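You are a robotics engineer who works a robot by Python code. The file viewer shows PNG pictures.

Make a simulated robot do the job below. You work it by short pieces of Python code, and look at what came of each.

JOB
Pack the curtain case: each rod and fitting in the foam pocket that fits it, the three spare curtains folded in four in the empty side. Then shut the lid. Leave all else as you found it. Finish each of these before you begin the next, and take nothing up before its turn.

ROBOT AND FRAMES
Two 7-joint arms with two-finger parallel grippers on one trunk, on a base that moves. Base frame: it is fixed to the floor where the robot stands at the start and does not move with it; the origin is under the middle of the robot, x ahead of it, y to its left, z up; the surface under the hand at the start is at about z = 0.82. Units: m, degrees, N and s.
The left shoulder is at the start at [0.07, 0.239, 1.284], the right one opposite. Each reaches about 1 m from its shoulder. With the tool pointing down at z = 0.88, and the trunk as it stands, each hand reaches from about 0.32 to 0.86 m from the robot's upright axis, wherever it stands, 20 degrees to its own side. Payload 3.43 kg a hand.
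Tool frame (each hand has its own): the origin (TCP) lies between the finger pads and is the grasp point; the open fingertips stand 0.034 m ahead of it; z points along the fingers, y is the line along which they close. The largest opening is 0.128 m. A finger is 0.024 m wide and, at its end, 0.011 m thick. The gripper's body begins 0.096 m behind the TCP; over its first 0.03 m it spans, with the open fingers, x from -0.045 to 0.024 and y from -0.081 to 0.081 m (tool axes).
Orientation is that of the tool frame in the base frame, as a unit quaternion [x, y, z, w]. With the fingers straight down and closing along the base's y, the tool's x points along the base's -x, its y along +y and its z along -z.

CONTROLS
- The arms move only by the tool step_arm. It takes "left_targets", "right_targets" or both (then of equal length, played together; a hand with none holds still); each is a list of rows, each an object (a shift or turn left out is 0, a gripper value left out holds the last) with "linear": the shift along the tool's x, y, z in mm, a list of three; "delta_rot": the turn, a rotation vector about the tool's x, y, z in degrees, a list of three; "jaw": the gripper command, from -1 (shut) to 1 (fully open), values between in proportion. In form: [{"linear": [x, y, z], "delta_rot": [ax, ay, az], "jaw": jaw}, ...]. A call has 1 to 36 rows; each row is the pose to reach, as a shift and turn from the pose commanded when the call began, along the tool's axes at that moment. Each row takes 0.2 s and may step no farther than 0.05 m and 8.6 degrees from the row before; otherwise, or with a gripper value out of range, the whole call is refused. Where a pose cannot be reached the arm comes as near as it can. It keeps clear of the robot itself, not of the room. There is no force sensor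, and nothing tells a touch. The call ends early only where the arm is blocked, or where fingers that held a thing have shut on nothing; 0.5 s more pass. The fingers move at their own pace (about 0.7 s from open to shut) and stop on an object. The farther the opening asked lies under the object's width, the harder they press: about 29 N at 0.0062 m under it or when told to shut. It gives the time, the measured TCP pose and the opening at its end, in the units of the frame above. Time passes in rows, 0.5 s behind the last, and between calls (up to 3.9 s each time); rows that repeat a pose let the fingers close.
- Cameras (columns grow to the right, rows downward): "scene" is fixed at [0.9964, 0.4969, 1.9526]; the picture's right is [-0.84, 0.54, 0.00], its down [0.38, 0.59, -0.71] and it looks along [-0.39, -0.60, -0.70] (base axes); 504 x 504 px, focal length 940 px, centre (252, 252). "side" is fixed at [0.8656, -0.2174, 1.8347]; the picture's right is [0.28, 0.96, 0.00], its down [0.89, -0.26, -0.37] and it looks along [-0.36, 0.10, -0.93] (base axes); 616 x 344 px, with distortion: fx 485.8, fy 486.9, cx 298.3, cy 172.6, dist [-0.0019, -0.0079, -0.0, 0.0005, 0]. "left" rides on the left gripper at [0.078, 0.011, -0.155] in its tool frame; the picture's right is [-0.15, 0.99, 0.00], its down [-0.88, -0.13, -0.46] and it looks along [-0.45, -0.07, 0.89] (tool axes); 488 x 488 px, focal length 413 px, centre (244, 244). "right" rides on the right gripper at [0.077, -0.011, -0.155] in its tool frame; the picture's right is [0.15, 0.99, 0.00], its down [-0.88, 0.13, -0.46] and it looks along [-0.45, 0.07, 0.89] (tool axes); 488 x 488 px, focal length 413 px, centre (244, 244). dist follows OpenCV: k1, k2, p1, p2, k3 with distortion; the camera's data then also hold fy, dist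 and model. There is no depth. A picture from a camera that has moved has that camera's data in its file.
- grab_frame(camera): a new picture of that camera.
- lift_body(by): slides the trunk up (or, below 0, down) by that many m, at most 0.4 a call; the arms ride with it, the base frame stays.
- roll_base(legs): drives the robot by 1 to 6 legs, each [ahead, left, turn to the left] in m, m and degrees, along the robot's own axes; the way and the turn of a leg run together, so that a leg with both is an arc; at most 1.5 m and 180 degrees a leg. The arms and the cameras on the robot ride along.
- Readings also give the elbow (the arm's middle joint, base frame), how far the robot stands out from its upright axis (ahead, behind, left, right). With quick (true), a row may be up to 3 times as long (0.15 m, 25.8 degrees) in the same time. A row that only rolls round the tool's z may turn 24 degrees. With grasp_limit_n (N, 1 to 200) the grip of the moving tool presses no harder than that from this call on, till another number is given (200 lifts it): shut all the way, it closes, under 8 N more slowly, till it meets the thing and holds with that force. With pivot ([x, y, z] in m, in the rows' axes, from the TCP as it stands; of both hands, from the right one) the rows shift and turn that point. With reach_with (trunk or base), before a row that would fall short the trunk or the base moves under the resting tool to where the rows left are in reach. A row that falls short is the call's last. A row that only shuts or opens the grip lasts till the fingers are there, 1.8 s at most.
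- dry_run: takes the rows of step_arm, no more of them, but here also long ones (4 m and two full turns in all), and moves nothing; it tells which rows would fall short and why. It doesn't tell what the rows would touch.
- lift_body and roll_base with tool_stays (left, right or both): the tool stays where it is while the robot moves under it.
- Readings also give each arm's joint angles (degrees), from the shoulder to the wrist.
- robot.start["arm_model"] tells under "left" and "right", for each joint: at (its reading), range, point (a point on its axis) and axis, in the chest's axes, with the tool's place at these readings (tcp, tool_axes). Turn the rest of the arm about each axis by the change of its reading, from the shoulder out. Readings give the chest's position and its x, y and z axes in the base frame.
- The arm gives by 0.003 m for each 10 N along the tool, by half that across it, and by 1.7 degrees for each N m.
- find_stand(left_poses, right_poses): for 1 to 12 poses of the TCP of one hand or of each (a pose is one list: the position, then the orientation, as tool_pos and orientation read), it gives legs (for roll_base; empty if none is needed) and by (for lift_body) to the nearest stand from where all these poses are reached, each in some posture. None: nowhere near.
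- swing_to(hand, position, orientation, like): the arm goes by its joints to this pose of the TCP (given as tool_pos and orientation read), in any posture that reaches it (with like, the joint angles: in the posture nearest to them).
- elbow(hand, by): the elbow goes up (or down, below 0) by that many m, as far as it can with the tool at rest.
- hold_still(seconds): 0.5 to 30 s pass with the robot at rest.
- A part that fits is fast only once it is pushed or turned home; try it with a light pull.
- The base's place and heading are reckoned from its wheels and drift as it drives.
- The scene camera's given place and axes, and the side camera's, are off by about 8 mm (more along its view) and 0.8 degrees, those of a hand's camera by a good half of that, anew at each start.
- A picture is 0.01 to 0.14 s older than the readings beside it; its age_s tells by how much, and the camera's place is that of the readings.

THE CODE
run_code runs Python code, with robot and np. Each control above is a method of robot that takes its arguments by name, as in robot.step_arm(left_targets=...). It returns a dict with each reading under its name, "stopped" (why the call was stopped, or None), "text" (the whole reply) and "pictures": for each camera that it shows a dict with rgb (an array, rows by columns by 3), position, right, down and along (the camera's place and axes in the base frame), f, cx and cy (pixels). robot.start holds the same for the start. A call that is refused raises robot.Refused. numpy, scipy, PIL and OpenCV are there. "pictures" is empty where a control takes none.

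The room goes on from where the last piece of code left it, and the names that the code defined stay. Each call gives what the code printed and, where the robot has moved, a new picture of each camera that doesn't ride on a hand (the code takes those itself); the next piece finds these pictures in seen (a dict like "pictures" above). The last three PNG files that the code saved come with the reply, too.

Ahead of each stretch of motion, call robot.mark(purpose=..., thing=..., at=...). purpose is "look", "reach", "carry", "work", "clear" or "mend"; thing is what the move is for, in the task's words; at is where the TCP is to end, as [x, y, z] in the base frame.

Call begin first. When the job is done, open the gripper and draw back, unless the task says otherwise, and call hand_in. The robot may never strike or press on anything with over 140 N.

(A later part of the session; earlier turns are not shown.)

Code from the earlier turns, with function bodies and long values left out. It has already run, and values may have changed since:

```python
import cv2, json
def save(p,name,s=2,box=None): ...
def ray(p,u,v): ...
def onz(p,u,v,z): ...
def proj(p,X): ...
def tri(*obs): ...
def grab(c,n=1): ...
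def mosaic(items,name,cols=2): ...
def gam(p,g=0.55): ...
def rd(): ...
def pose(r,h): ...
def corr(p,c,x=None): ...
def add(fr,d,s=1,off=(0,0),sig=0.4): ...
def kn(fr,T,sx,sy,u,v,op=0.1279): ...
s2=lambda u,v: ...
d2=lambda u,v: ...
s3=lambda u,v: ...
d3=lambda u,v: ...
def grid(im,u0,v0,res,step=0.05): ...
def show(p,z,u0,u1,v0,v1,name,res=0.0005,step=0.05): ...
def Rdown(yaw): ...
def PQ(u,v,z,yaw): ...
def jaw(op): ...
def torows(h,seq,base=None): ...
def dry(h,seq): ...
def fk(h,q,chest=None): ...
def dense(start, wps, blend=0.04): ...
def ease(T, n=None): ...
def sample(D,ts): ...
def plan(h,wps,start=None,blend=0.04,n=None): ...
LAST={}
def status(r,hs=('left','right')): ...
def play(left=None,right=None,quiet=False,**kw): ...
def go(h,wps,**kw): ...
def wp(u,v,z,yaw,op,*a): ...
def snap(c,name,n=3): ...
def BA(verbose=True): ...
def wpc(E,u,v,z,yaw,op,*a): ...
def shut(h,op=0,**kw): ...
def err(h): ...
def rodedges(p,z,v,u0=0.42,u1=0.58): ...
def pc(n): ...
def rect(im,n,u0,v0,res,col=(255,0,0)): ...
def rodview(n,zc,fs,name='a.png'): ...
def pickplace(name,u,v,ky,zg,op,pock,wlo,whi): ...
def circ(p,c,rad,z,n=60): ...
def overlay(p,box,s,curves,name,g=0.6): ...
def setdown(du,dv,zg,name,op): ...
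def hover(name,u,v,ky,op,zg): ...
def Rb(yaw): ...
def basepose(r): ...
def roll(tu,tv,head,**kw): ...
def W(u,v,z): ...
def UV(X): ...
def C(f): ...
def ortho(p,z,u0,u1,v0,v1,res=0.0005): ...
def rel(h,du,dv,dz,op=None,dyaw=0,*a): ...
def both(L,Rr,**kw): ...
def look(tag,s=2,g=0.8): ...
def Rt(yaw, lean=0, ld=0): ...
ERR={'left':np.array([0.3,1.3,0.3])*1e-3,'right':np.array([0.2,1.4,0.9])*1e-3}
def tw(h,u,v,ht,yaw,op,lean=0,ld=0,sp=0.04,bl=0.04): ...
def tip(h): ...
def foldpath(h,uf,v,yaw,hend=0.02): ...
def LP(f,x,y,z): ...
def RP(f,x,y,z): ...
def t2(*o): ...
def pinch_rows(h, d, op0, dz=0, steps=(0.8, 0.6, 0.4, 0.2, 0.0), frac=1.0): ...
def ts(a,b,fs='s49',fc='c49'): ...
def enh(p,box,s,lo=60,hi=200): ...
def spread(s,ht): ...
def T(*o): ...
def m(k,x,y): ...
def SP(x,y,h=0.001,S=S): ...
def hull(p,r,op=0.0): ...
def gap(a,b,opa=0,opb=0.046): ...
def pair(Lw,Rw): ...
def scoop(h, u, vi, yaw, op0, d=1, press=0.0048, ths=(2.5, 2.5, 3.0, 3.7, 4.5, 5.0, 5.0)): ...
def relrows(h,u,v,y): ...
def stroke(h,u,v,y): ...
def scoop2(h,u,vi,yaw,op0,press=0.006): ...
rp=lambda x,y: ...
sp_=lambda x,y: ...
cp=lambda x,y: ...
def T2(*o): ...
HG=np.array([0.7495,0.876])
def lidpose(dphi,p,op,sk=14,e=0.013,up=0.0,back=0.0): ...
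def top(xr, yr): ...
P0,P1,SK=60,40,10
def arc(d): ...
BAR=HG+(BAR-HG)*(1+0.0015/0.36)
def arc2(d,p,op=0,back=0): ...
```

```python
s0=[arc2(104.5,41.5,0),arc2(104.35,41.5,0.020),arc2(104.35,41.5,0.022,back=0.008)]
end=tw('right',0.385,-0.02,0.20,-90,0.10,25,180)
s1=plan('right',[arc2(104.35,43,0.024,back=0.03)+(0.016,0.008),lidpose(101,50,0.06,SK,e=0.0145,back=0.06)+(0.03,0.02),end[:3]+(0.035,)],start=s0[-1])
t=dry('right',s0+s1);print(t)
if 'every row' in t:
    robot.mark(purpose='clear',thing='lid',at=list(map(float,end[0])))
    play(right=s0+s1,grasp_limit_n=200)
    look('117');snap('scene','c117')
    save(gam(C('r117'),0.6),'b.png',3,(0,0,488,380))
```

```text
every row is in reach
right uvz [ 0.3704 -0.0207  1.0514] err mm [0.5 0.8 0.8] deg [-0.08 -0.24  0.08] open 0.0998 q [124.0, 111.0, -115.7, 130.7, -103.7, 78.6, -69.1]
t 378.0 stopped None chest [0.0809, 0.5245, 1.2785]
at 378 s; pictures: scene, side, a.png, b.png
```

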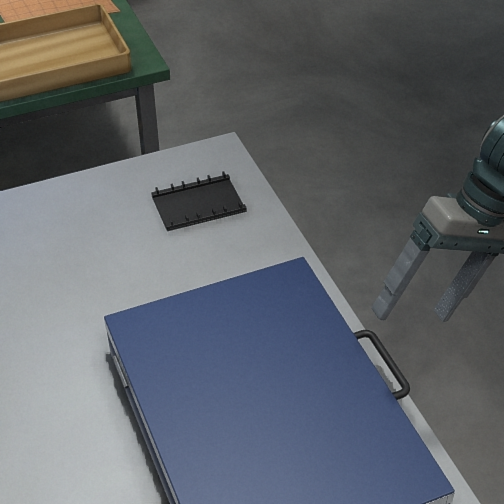

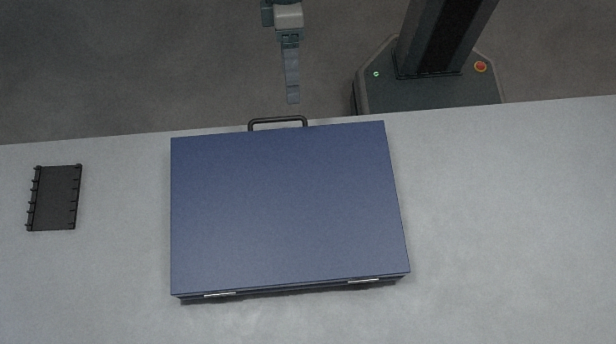

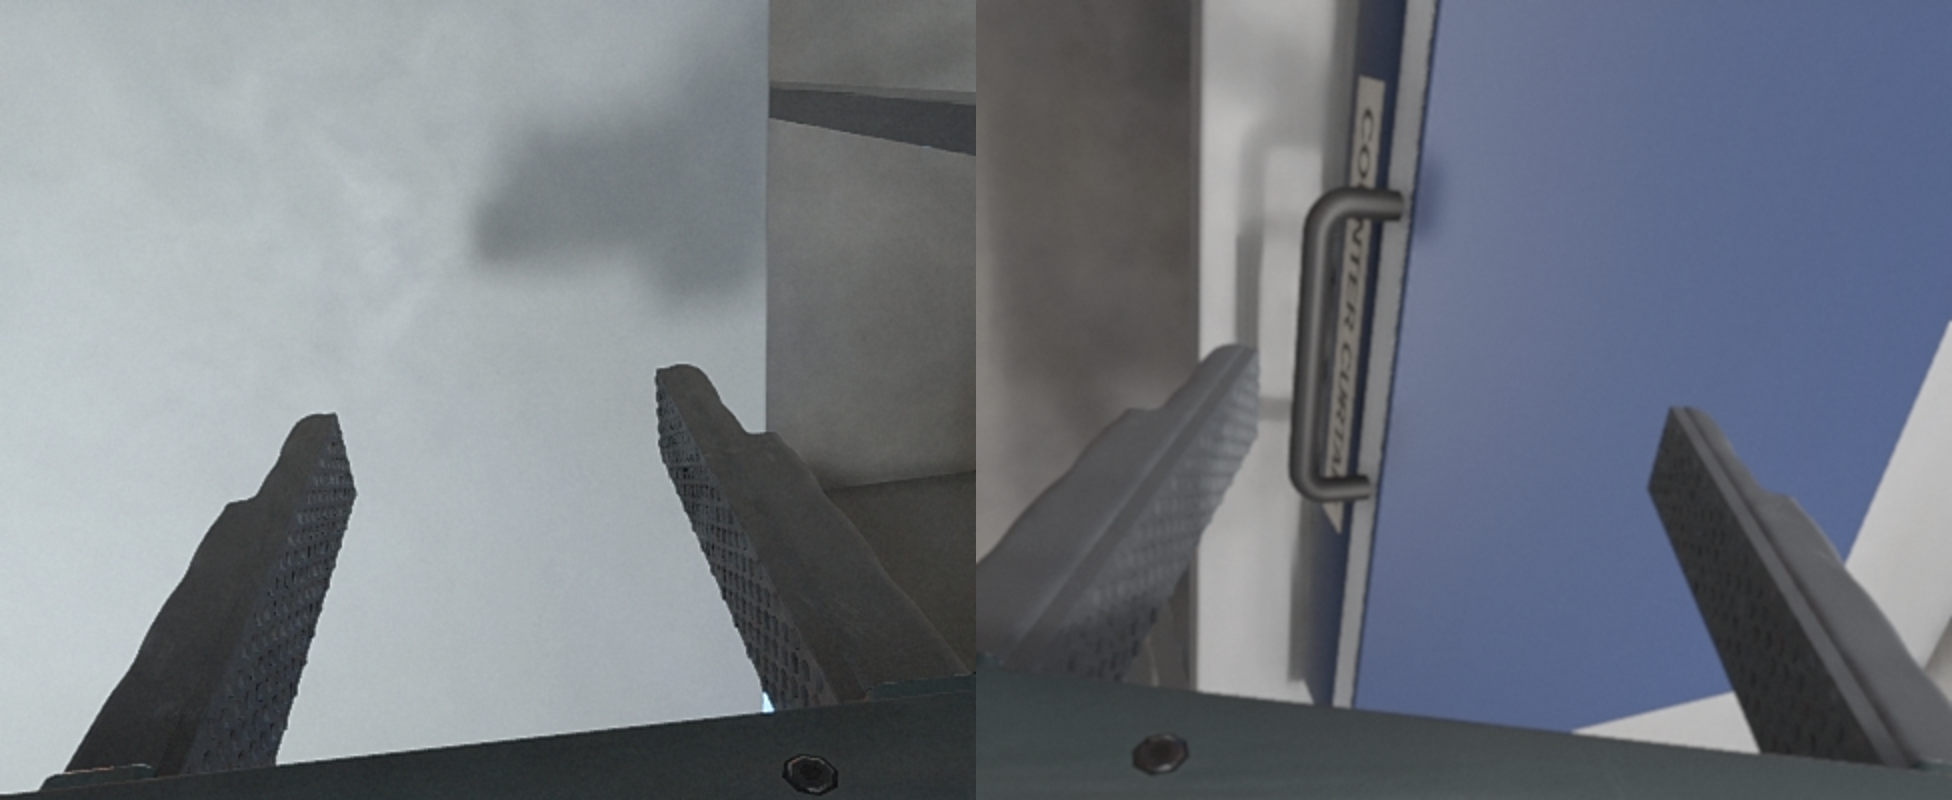

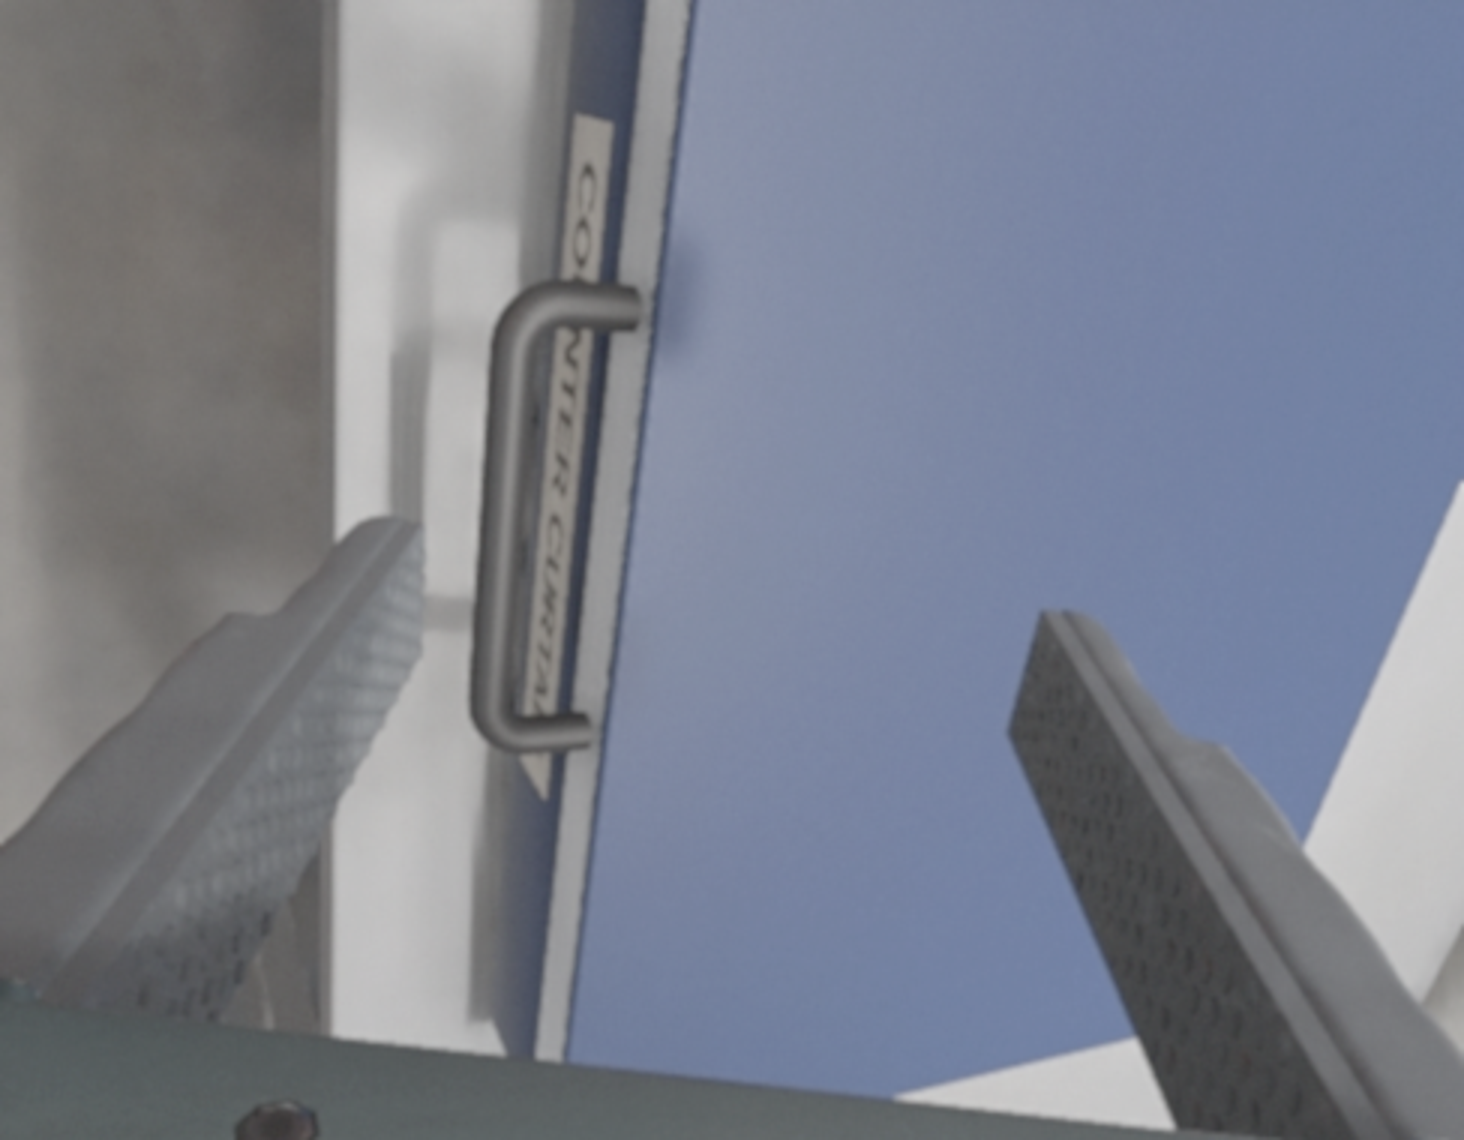

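```python
def shift(a,b,box):
    g=lambda p:cv2.cvtColor(p['rgb'],cv2.COLOR_RGB2GRAY)[box[1]:box[3],box[0]:box[2]].astype(np.float32)
    A,B=g(a),g(b);A=(A-A.mean())/A.std();B=(B-B.mean())/B.std()
    return cv2.findTransformECC(A,B,np.eye(2,3,dtype=np.float32),cv2.MOTION_TRANSLATION)[1][:,2].round(2)
print('lid corner, pressed -> free (px)',shift(C('c116'),C('c117'),(270,245,320,290)))
print('rack, start -> now (px)',shift(C('scene26'),C('c117'),(140,165,255,240)))
print(LAST['r']['left_opening'],LAST['r']['right_opening'])
```

```text
lid corner, pressed -> free (px) [0.02 0.02]
rack, start -> now (px) [-0.01 -0.07]
0.0785 0.0998
at 378 s; pictures: none, as the robot has not moved
```

Request:
hand_in()

```text
Handed in.
```

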